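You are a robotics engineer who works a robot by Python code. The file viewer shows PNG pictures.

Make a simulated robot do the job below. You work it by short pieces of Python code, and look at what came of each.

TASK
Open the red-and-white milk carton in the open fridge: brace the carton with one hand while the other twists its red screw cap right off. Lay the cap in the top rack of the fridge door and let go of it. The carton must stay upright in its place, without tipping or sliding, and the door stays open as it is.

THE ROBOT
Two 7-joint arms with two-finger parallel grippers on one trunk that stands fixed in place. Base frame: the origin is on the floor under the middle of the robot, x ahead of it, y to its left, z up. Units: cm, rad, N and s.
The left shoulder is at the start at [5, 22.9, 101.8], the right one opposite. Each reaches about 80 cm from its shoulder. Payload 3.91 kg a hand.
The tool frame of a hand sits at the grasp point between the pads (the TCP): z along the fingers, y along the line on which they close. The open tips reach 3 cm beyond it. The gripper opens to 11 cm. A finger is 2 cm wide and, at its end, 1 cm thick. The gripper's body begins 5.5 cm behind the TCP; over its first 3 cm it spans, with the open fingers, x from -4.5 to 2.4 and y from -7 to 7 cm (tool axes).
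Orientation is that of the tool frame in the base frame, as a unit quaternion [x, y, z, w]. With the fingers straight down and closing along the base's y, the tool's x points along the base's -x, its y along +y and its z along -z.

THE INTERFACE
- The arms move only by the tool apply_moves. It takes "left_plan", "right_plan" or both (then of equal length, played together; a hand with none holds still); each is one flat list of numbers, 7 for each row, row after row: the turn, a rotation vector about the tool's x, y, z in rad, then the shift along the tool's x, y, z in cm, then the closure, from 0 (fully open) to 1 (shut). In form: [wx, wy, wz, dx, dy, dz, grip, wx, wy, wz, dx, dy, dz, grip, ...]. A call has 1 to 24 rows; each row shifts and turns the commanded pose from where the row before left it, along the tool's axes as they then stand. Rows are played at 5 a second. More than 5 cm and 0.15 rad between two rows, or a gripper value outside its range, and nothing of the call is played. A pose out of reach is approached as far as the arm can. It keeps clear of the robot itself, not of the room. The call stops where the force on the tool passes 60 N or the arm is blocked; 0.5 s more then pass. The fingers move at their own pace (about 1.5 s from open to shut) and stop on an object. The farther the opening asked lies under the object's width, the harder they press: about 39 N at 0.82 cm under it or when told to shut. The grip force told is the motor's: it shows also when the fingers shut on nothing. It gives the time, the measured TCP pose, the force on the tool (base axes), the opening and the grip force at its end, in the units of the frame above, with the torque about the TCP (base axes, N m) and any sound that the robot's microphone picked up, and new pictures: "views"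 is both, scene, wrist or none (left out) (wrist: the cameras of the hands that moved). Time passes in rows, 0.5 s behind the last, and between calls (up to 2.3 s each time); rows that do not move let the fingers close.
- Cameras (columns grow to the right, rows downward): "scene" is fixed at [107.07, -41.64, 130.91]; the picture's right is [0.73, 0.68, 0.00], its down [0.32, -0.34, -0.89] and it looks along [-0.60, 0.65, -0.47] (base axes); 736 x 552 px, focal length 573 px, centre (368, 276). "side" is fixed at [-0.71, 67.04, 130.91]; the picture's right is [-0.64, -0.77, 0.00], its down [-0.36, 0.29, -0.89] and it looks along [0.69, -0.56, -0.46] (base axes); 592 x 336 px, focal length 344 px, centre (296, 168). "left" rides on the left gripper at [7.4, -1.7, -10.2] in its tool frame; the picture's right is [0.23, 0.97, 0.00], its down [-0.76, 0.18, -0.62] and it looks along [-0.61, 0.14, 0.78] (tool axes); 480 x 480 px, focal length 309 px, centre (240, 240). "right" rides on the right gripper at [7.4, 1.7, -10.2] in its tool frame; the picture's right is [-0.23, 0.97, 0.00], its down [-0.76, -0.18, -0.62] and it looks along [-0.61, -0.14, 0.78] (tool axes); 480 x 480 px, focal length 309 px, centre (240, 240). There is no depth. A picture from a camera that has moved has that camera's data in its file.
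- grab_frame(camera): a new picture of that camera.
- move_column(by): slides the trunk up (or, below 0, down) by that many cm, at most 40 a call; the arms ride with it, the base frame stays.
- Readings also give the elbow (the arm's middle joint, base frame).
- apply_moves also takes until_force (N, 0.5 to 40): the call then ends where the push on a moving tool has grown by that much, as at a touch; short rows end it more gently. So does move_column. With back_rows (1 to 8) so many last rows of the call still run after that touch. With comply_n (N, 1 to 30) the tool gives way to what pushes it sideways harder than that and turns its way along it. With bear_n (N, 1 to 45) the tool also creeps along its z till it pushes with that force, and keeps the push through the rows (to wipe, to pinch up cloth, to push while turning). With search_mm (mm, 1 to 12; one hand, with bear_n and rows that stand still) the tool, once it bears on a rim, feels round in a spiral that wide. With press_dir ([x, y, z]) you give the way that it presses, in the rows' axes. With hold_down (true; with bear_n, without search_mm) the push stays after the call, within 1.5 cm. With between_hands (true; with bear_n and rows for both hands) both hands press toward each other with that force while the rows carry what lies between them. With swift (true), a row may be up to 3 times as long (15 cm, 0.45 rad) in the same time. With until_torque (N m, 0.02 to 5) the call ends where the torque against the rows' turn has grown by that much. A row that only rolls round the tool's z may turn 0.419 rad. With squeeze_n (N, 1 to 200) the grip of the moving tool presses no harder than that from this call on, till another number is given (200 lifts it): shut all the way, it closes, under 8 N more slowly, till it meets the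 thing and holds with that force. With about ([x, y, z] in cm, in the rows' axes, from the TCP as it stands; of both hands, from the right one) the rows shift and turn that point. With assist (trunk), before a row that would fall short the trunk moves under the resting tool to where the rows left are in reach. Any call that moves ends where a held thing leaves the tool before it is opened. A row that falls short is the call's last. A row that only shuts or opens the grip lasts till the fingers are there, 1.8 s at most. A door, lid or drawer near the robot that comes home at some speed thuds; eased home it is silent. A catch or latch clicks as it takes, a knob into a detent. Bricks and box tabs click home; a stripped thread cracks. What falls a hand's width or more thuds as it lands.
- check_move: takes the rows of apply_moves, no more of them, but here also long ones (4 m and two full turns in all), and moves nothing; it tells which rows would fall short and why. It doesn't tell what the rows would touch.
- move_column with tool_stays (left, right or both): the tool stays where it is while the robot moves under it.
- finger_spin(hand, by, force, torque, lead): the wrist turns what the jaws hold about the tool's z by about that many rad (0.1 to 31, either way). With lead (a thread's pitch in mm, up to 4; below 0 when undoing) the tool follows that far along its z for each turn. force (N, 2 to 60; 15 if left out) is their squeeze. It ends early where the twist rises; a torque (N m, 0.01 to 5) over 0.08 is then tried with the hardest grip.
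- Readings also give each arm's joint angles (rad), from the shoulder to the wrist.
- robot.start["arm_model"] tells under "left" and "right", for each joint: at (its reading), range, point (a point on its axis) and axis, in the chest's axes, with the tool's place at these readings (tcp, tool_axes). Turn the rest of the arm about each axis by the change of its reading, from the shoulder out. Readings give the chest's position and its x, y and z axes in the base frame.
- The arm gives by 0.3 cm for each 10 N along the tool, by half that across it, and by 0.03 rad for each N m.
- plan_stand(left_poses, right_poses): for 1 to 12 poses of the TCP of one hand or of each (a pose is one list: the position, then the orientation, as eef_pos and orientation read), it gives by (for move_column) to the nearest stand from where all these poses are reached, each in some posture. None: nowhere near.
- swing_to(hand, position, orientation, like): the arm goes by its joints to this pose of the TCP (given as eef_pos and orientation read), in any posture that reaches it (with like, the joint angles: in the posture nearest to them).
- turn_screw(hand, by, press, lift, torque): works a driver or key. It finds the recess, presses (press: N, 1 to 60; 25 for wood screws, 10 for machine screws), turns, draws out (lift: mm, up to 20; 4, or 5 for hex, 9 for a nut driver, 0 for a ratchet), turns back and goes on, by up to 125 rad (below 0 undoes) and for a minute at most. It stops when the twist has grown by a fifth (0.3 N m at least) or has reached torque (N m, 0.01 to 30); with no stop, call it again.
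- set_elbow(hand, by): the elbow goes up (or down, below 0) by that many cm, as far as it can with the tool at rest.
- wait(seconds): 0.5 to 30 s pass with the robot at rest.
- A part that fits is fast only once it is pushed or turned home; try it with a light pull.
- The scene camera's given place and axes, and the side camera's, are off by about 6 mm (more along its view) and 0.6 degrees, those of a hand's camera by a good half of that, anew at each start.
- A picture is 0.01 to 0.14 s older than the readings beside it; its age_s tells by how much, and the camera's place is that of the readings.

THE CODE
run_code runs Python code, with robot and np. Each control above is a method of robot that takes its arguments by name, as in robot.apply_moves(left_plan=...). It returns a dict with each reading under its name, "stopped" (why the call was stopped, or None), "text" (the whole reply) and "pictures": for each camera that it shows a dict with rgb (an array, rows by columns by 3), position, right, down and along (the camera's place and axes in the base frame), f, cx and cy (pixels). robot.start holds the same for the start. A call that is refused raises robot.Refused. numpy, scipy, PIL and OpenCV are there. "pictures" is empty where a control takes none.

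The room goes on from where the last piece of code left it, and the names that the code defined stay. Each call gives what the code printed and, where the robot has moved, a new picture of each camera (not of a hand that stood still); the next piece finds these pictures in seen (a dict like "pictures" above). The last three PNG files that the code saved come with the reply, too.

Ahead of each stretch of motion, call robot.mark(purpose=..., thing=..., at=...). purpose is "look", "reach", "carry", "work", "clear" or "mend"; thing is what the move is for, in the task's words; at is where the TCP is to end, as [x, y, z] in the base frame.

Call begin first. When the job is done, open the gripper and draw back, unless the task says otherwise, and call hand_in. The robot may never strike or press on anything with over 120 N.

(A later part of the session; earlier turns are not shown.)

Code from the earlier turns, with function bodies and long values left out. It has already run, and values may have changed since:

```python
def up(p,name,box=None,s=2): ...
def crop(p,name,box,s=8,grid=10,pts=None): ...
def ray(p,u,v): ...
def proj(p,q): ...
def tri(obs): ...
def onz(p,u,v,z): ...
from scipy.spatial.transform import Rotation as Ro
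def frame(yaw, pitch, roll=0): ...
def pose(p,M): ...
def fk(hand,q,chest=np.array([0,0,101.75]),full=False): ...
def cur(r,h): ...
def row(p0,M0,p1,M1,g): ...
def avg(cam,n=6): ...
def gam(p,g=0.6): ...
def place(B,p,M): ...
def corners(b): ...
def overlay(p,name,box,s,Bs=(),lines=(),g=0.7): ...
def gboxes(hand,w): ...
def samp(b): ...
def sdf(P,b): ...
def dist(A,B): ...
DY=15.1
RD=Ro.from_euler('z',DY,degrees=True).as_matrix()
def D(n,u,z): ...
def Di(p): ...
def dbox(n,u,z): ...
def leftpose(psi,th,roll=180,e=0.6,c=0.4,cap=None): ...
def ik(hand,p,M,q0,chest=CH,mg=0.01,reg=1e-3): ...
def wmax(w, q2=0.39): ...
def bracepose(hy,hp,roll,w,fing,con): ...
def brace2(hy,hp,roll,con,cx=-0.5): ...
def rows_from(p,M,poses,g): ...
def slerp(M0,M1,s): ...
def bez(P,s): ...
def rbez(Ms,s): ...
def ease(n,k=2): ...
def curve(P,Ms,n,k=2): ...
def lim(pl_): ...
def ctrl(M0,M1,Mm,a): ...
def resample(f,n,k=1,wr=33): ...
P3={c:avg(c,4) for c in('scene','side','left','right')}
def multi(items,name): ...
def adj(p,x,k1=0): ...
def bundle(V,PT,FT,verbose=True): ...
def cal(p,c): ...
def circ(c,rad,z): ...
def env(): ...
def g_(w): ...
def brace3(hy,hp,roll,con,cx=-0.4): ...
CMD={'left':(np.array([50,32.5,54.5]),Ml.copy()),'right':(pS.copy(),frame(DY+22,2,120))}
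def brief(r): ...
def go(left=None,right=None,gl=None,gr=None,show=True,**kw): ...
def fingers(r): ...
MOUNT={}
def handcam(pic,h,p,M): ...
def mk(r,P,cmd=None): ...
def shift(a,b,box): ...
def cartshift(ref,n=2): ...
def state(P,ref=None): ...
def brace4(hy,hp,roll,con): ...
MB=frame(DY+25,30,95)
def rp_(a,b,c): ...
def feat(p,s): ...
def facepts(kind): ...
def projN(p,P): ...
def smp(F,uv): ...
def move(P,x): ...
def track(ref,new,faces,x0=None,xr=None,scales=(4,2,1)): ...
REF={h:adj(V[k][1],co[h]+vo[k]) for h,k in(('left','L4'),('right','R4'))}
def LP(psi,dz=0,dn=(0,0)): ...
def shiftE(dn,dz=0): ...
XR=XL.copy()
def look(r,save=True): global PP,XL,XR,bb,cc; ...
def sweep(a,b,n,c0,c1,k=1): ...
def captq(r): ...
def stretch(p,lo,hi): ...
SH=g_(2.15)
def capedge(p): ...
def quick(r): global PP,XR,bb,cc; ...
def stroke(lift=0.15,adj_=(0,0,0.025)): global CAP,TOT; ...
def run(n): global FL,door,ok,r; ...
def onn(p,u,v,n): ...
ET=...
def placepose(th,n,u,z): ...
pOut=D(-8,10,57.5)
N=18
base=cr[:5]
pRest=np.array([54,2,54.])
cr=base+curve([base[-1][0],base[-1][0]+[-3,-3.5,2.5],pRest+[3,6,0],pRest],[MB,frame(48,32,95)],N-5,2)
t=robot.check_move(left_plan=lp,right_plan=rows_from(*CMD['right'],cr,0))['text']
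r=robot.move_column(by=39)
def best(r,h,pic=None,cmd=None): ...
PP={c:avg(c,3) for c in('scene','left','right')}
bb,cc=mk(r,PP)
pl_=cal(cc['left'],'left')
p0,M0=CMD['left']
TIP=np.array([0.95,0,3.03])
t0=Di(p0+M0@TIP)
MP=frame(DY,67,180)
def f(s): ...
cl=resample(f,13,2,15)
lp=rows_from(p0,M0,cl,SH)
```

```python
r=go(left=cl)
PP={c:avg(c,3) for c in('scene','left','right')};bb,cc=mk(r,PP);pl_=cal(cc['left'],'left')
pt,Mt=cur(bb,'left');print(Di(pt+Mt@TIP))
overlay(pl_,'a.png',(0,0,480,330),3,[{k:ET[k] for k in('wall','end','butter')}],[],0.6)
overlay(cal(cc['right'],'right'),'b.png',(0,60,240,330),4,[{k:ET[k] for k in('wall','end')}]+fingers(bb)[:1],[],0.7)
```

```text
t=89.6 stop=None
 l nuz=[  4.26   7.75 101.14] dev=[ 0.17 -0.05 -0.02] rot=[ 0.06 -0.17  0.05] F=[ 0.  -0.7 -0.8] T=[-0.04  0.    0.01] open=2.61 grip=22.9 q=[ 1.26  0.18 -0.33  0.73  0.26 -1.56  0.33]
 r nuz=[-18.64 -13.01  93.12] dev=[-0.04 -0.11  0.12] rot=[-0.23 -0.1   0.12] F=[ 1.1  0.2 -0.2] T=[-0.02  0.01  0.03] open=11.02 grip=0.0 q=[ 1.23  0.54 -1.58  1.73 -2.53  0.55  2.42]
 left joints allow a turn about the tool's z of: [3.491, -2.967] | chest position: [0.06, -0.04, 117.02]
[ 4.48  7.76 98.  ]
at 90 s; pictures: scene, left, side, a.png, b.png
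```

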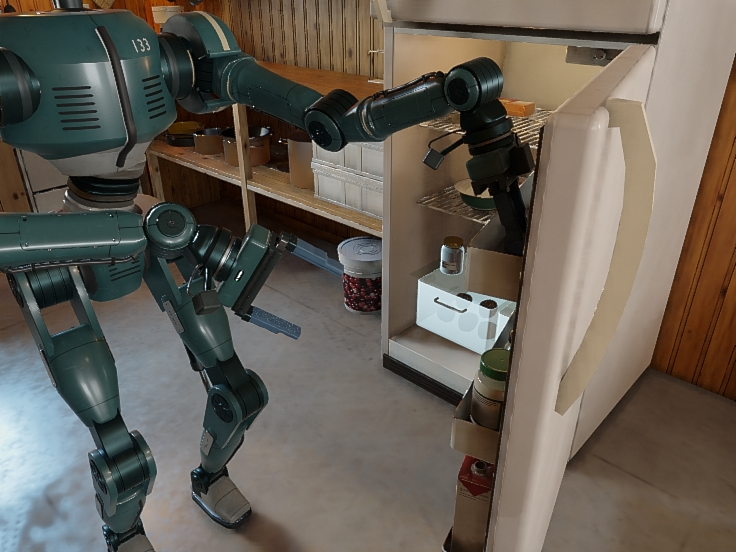

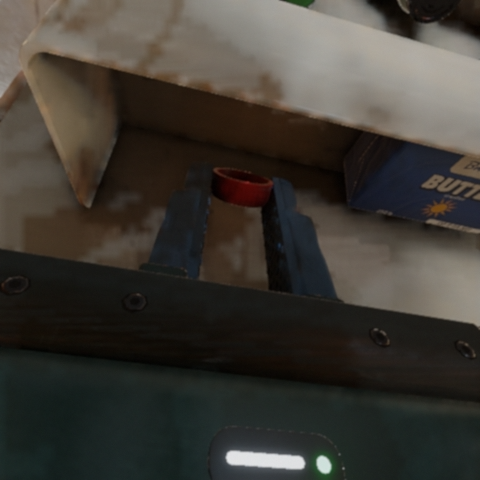

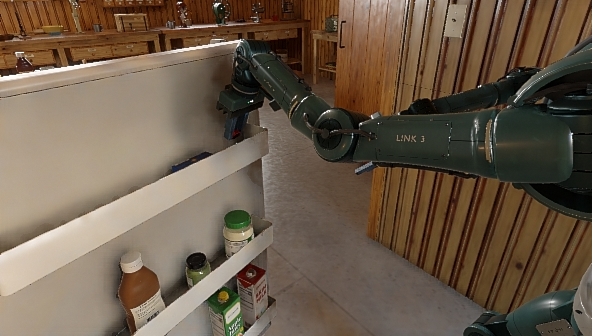

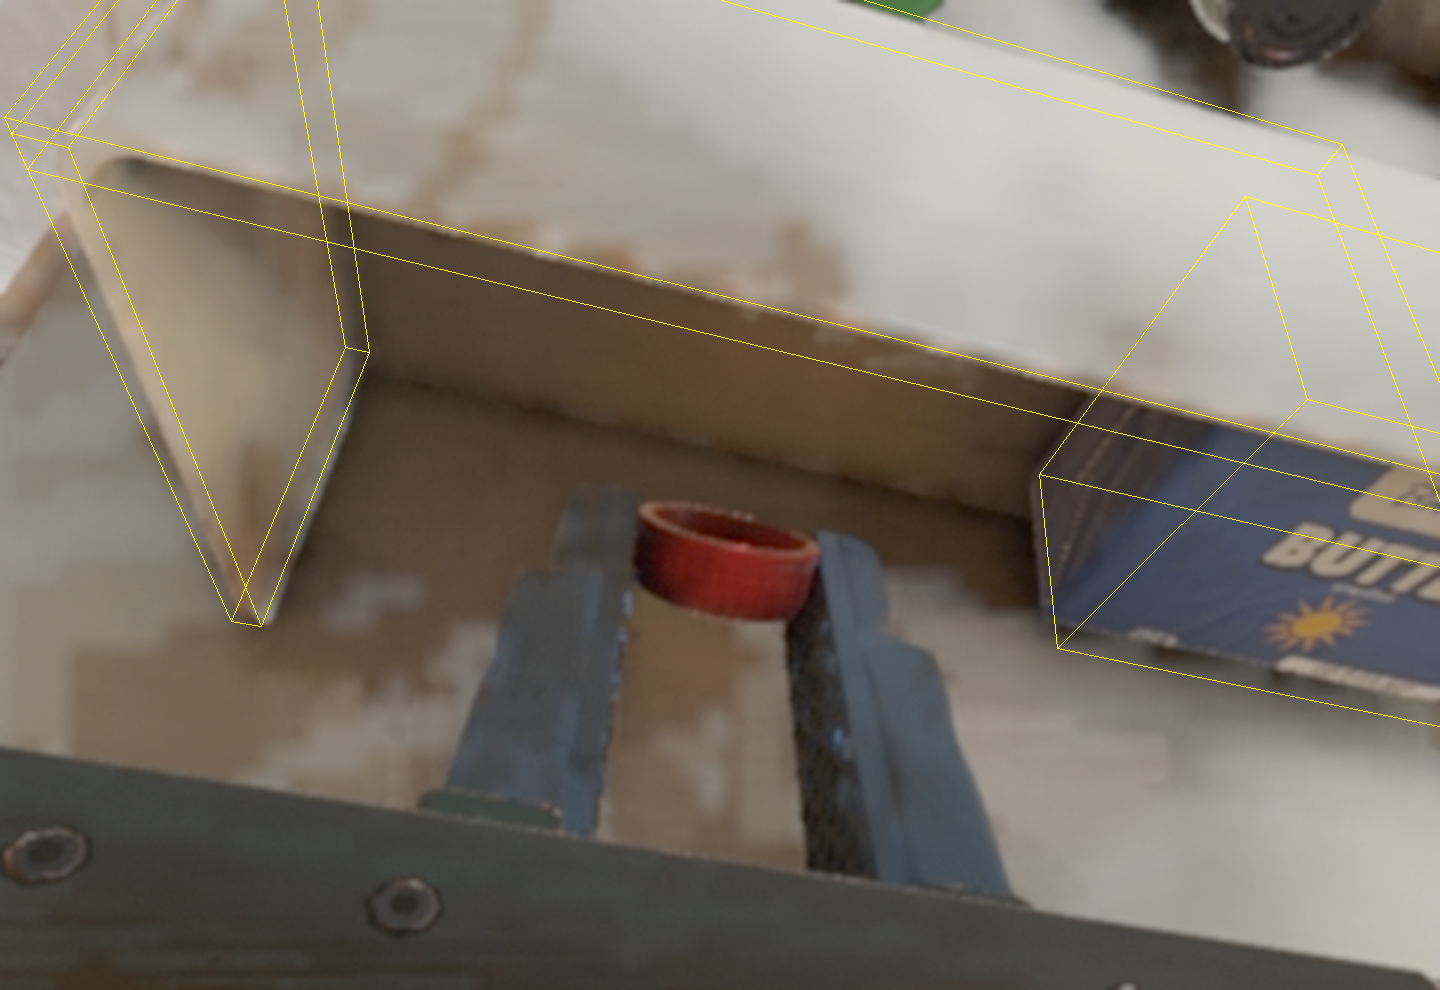

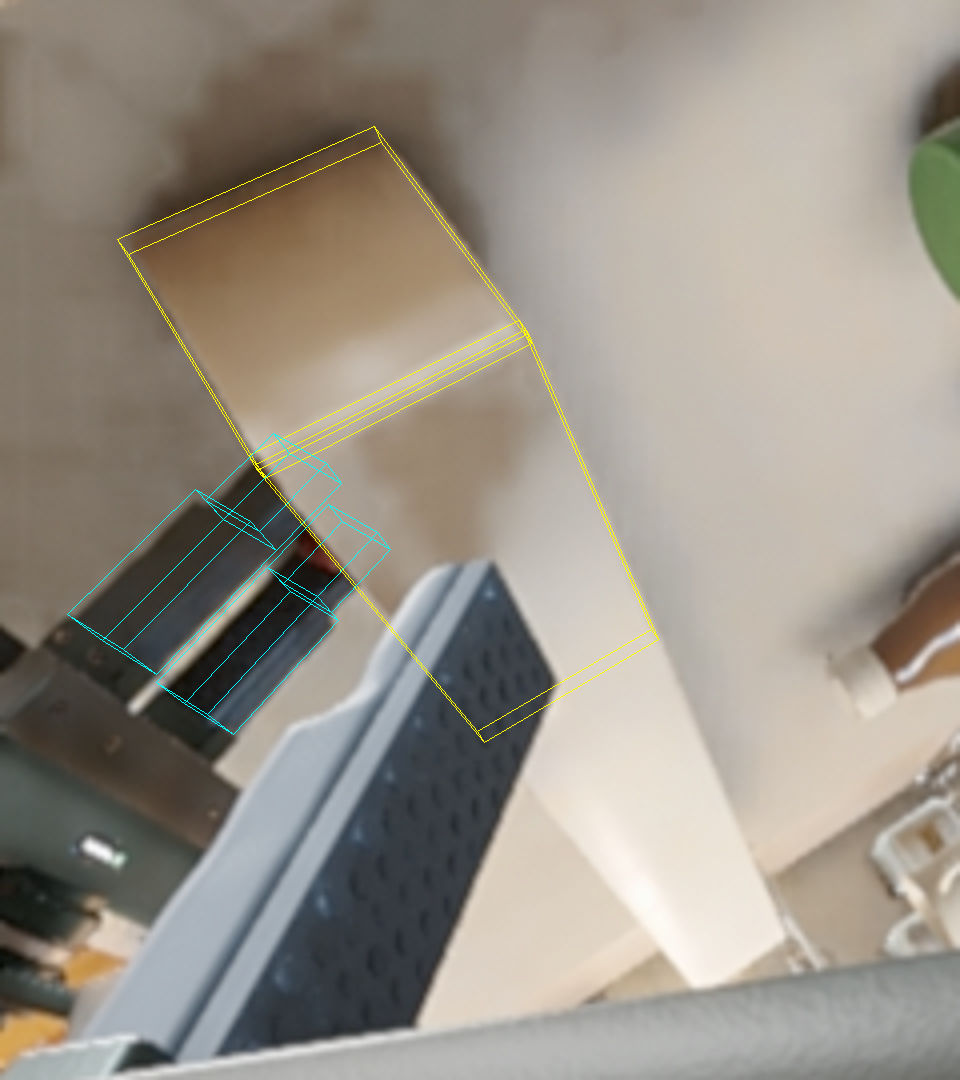

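```python
print('floor',onn(pl_,135,127.5,8.65),onn(pl_,330,170.5,8.65))
zs=[97.5,96.8,96.0,95.2,94.4,93.8,93.3,93.0,92.85,92.7,92.55,92.4,92.25]
cl=[placepose(67,np.interp(z,[93.3,98],[5.0,4.4]),7.8,z) for z in zs]
r=go(left=cl,until_force=2.5)
PP={c:avg(c,3) for c in('scene','left','right')};bb,cc=mk(r,PP);pt,Mt=cur(bb,'left');print(Di(pt+Mt@TIP));state(PP)
print(dist(place(gboxes('left',2.6),pt,Mt),ET))
overlay(cal(cc['right'],'right'),'b.png',(0,60,240,330),4,[],[],0.7)
```

```text
floor [ 8.65  1.28 92.72] [ 8.65 14.38 92.66]
t=93.0 stop=stopped in row 12 (left hand): the force on the tool changed by as much as was asked; the commanded pose now lies on the row's line, as far along as the tool got
 l nuz=[ 4.59  7.89 96.09] dev=[0. 0. 0.] rot=[0. 0. 0.] F=[-0.2  1.   1. ] T=[-0.03 -0.01  0.01] open=2.61 grip=23.2 q=[ 1.21  0.17 -0.33  0.65  0.25 -1.44  0.32]
 r nuz=[-18.64 -12.93  93.04] dev=[-0.04 -0.03  0.04] rot=[-0.17 -0.27  0.05] F=[ 0.5  0.3 -0.4] T=[ 0.   -0.03 -0.02] open=11.02 grip=0.0 q=[ 1.23  0.54 -1.58  1.73 -2.53  0.55  2.42]
 left joints allow a turn about the tool's z of: [3.491, -2.793] | chest position: [0.04, -0.04, 117.02] | stopped in row 12 (left hand): the force on the tool changed by as much as was asked; the commanded pose now lies on the row's line, as far along as the tool got
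[ 4.95  7.89 92.91]
door [2.21 0.04 0.97] mayo [1.32 0.6  0.95] fridge [ 6.93 -7.08  0.47] cap [1.66 0.09 0.44] flap [ 2.48 -0.18  0.94]
(1.1, 'body', 'wall')
at 93 s; pictures: scene, left, side, b.png
```

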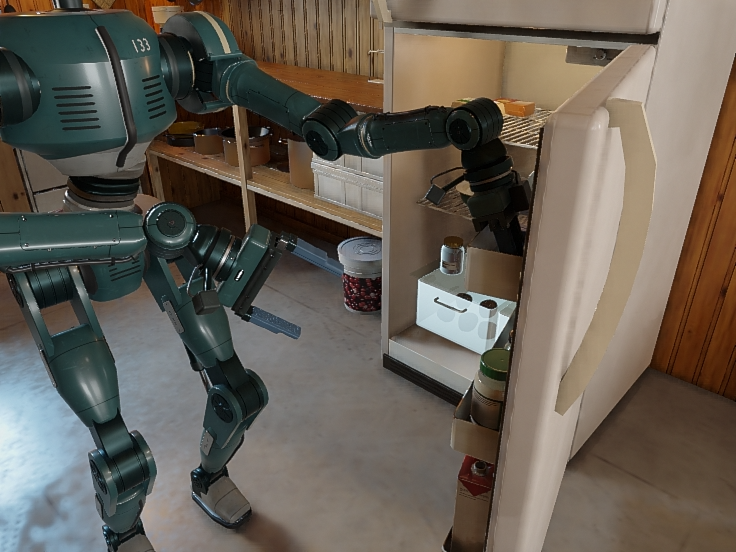

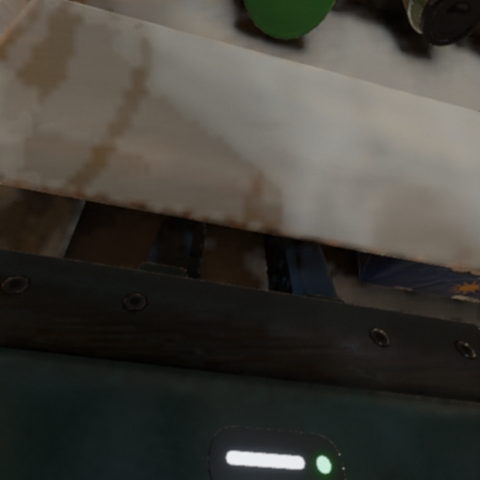

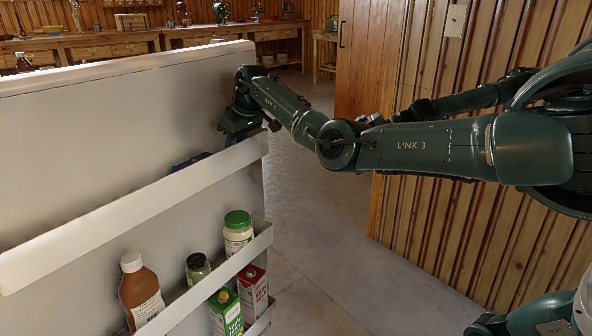

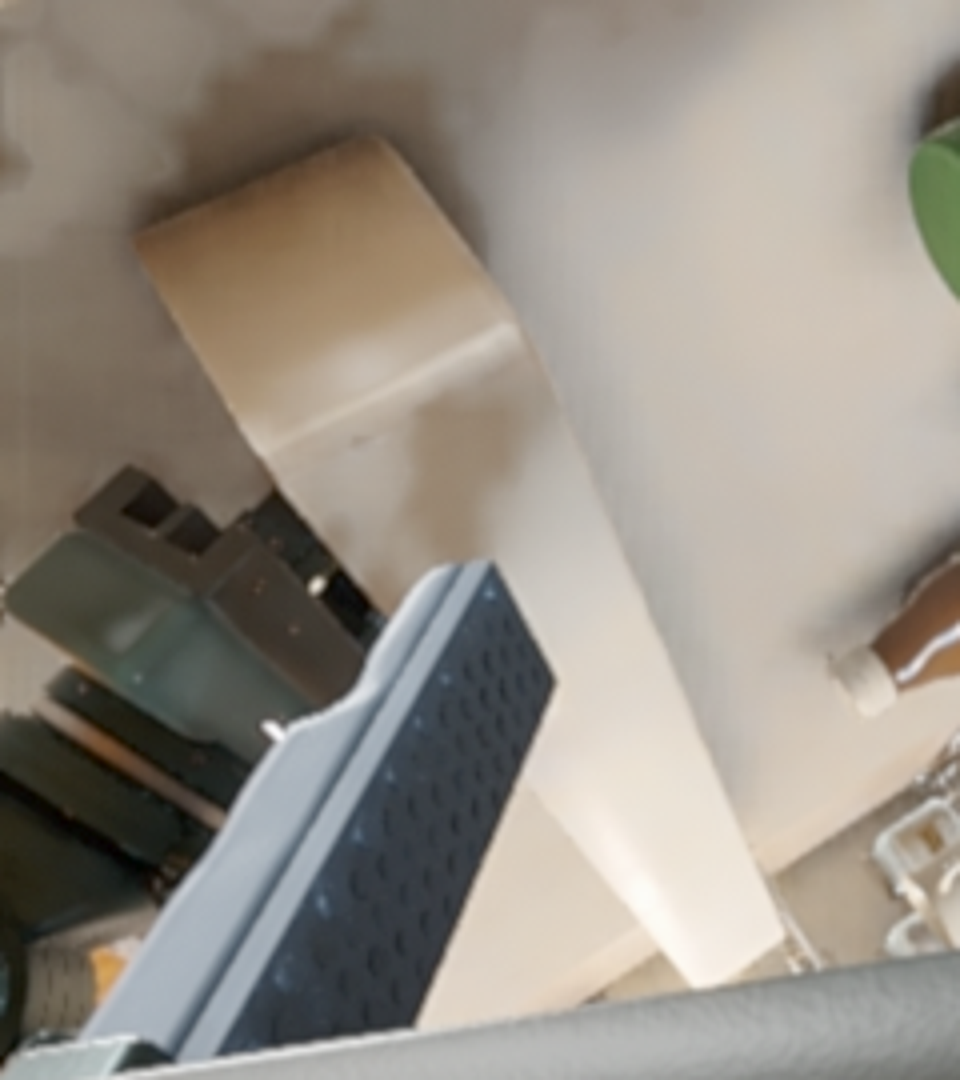

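```python
CMD['left']=(bb['left_eef_pos'].copy(),MP);p0,M0=CMD['left']
pUp=placepose(67,4.4,7.8,102.3)[0]
robot.mark(purpose='clear',thing='red screw cap',at=list(map(float,pUp)))
cl=[(p0,M0),(p0,M0),(p0,M0)]+curve([p0,pUp],[M0,M0],8,2)
gl=[g_(3.0),g_(4.4),g_(4.4)]+[g_(4.4)]*8
print(robot.check_move(left_plan=rows_from(p0,M0,cl,gl))['text'])
r=go(left=cl,gl=gl)
PP={c:avg(c,4) for c in('scene','left','right')};bb,cc=mk(r,PP);state(PP);pl_=cal(cc['left'],'left')
crop(gam(pl_,0.55),'a.png',(60,0,420,240),4,20)
```

```text
every row is in reach
t=95.9 stop=None
 l nuz=[  4.08   7.55 105.32] dev=[-0.01 -0.25 -0.14] rot=[ 0.06 -0.17  0.05] F=[ 1.3  0.2 -0.1] T=[ 0.01 -0.01  0.  ] open=4.37 grip=0.1 q=[ 1.34  0.16 -0.32  0.7   0.25 -1.62  0.32]
 r nuz=[-18.64 -12.94  93.04] dev=[-0.04 -0.04  0.04] rot=[-0.17 -0.27  0.05] F=[-0.1 -0.3 -1.1] T=[0.   0.04 0.03] open=11.02 grip=0.0 q=[ 1.23  0.54 -1.58  1.73 -2.53  0.55  2.42]
 left joints allow a turn about the tool's z of: [3.491, -2.967] | chest position: [0.04, -0.04, 117.02]
door [2.21 0.05 0.97] mayo [1.31 0.6  0.95] fridge [ 3.8  -1.69  0.17] cap [1.65 0.12 0.43] flap [ 2.49 -0.17  0.95]
at 96 s; pictures: scene, left, side, a.png
```

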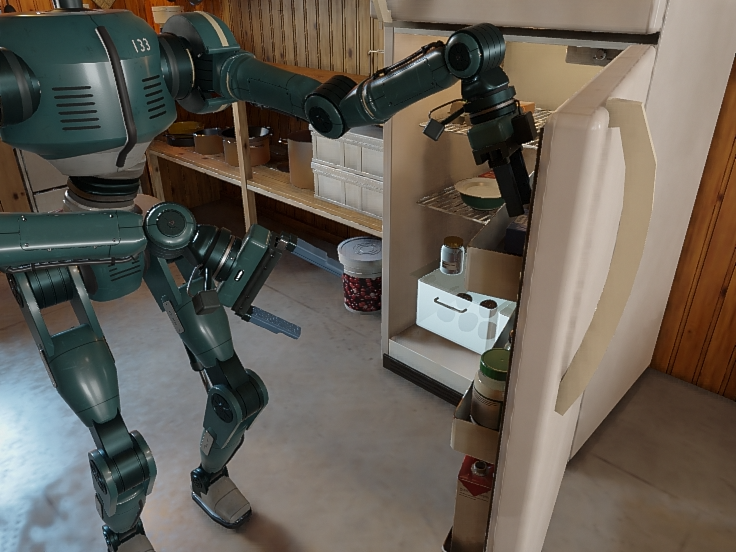

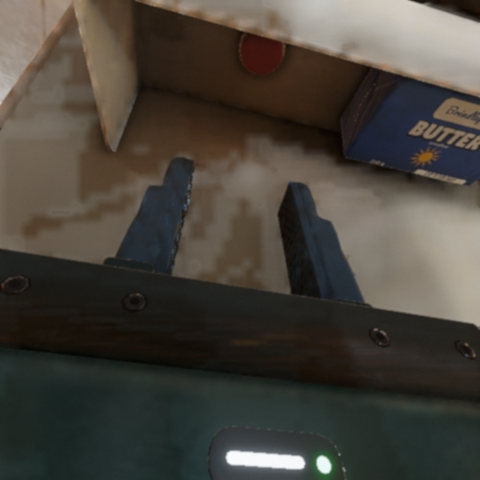

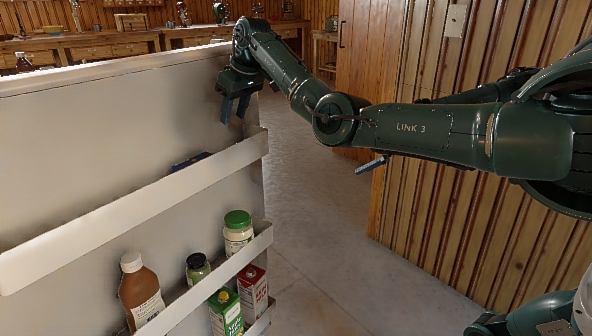

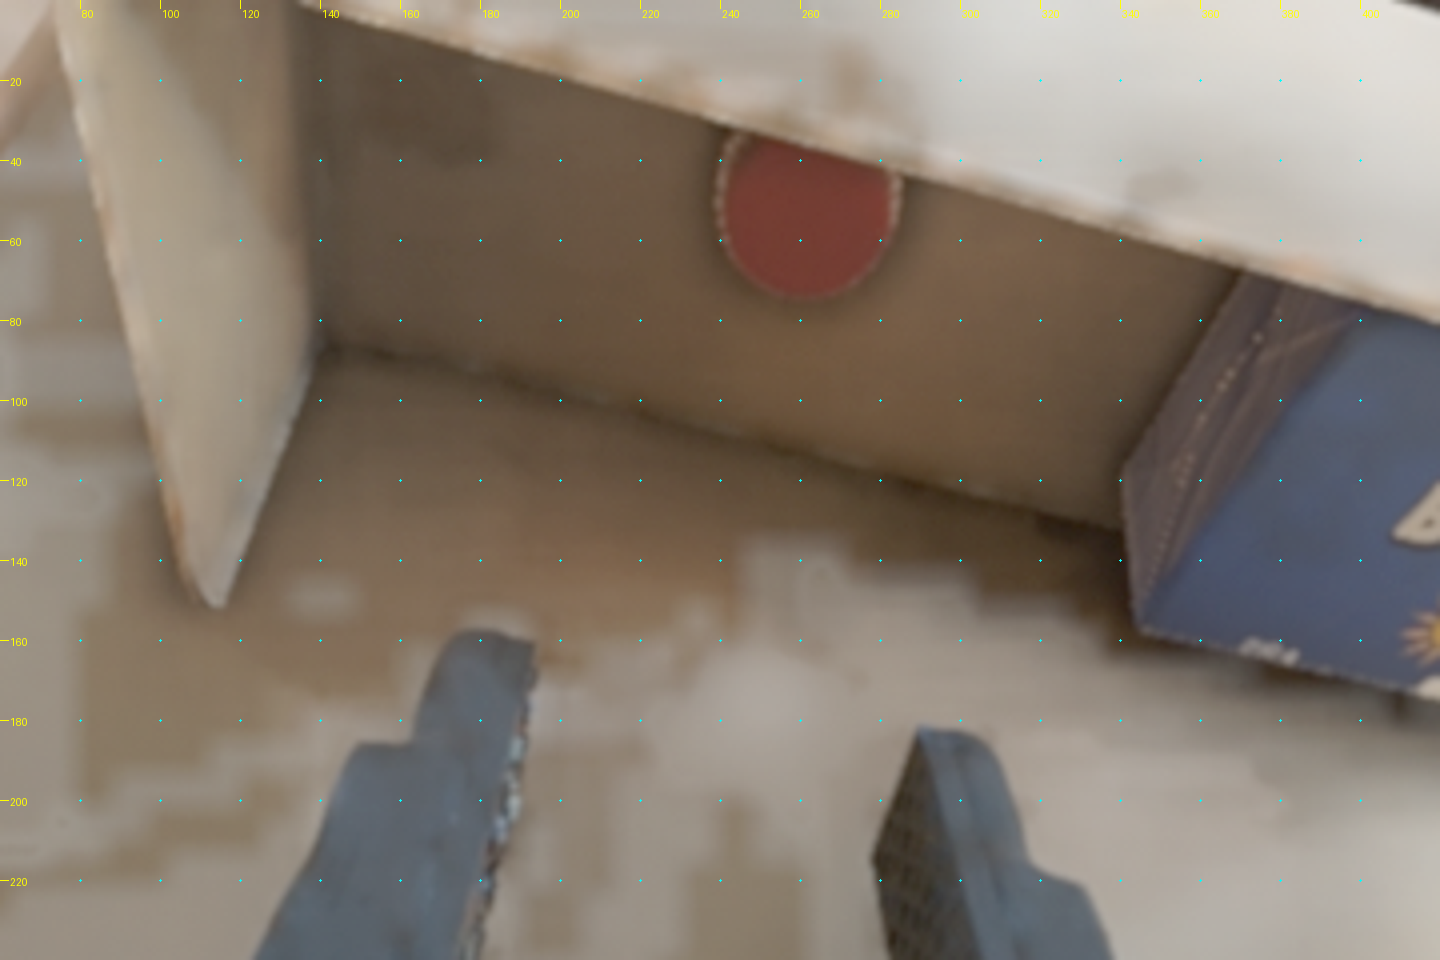

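```python
print('cap',Di(onz(pl_,262,52,93.85)))
CMD['left']=(bb['left_eef_pos'].copy(),MP);p0,M0=CMD['left']
pEnd=D(-16,14,106);cl=curve([p0,p0+RD@[-8,1,1.5],pEnd],[M0,frame(8,55,180)],10,2);gl=np.linspace(g_(4.4),0,11)[1:];gl[6:]=0
t=robot.check_move(left_plan=rows_from(p0,M0,cl,gl))['text'];GR=place(gboxes('right',11),*cur(bb,'right'))
print(t,min(dist(place(gboxes('left',11),*a),ET) for a in cl),min(dist(place(gboxes('left',11),*a),GR) for a in cl))
if t.startswith('every'):
    robot.mark(purpose='clear',thing='top rack of the fridge door',at=list(map(float,pEnd)))
    r=go(left=cl,gl=gl)
    PP={c:avg(c,4) for c in('scene','side')};state(PP)
    print('juice',shift(P3['side'],PP['side'],(208,288,240,325)),'milk',shift(P3['side'],PP['side'],(240,280,268,310)),'mayo',shift(P3['side'],PP['side'],(220,205,258,245)))
    multi([(gam(P3['side'],0.7),(110,190,290,336),4),(gam(PP['side'],0.7),(110,190,290,336),4)],'a.png')
```

```text
cap [ 3.72  7.82 93.85]
every row is in reach (3.08, 'tip+', 'panel') (16.07, 'tip-', 'tip-')
t=98.5 stop=None
 l nuz=[-16.05  13.99 105.93] dev=[-0.05 -0.01 -0.07] rot=[-0.05 -0.01  0.16] F=[ 0.1 -0.1  0.8] T=[ 0.01 -0.01  0.02] open=11.01 grip=0.1 q=[ 0.72  0.58 -0.24  2.09  0.57 -2.01  0.58]
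 r nuz=[-18.63 -12.93  93.05] dev=[-0.03 -0.03  0.05] rot=[-0.17 -0.27  0.05] F=[-1.3 -0.2  0.7] T=[ 0.02 -0.01  0.04] open=11.02 grip=0.1 q=[ 1.23  0.54 -1.58  1.73 -2.53  0.55  2.42]
 left joints allow a turn about the tool's z of: [4.014, -2.443] | chest position: [0.04, -0.04, 117.07]
door [2.21 0.04 0.97] mayo [1.31 0.59 0.95] fridge [ 0.01 -0.01  1.  ] cap [1.65 0.13 0.44] flap [ 2.48 -0.15  0.95]
juice [-0.4  -0.47  0.92] milk [-0.28  0.02  0.82] mayo [-0.42 -0.29  0.9 ]
at 99 s; pictures: scene, left, side, a.png
```

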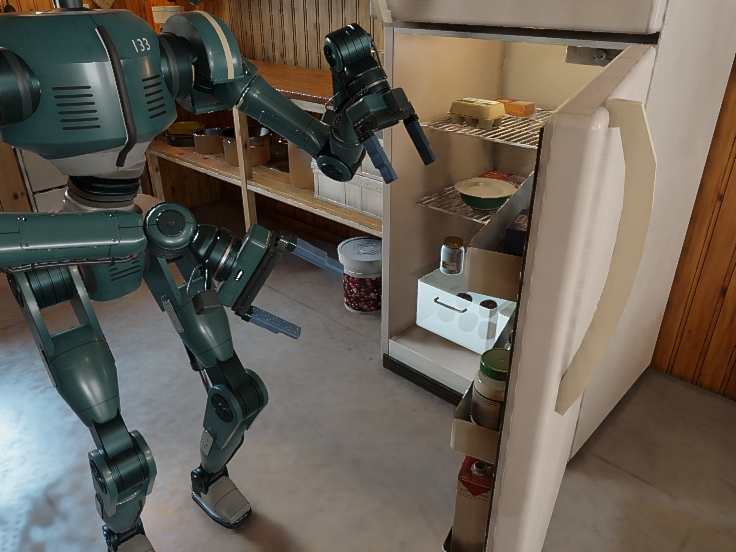

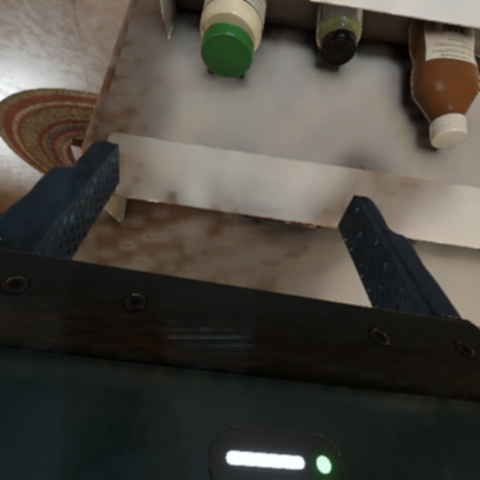

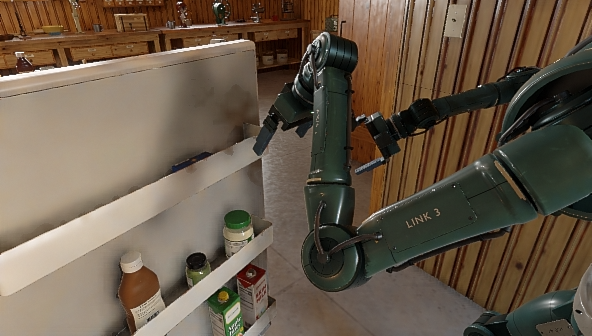

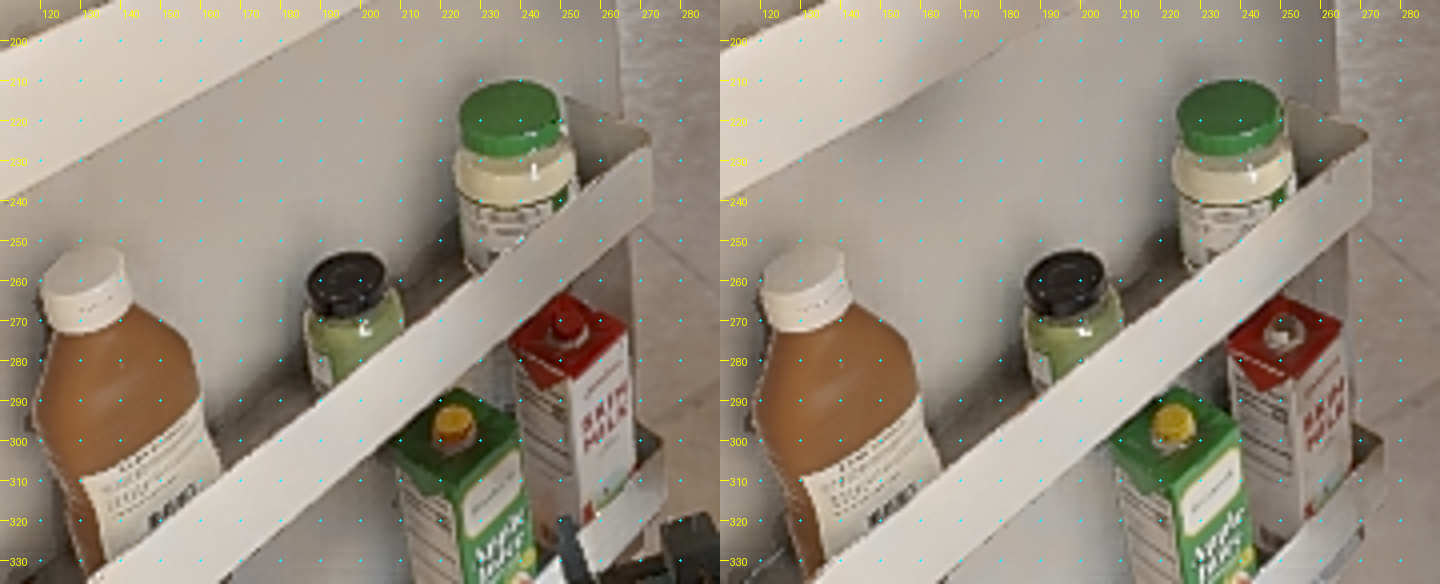

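Request:
hand_in()

```text
Handed in.
```

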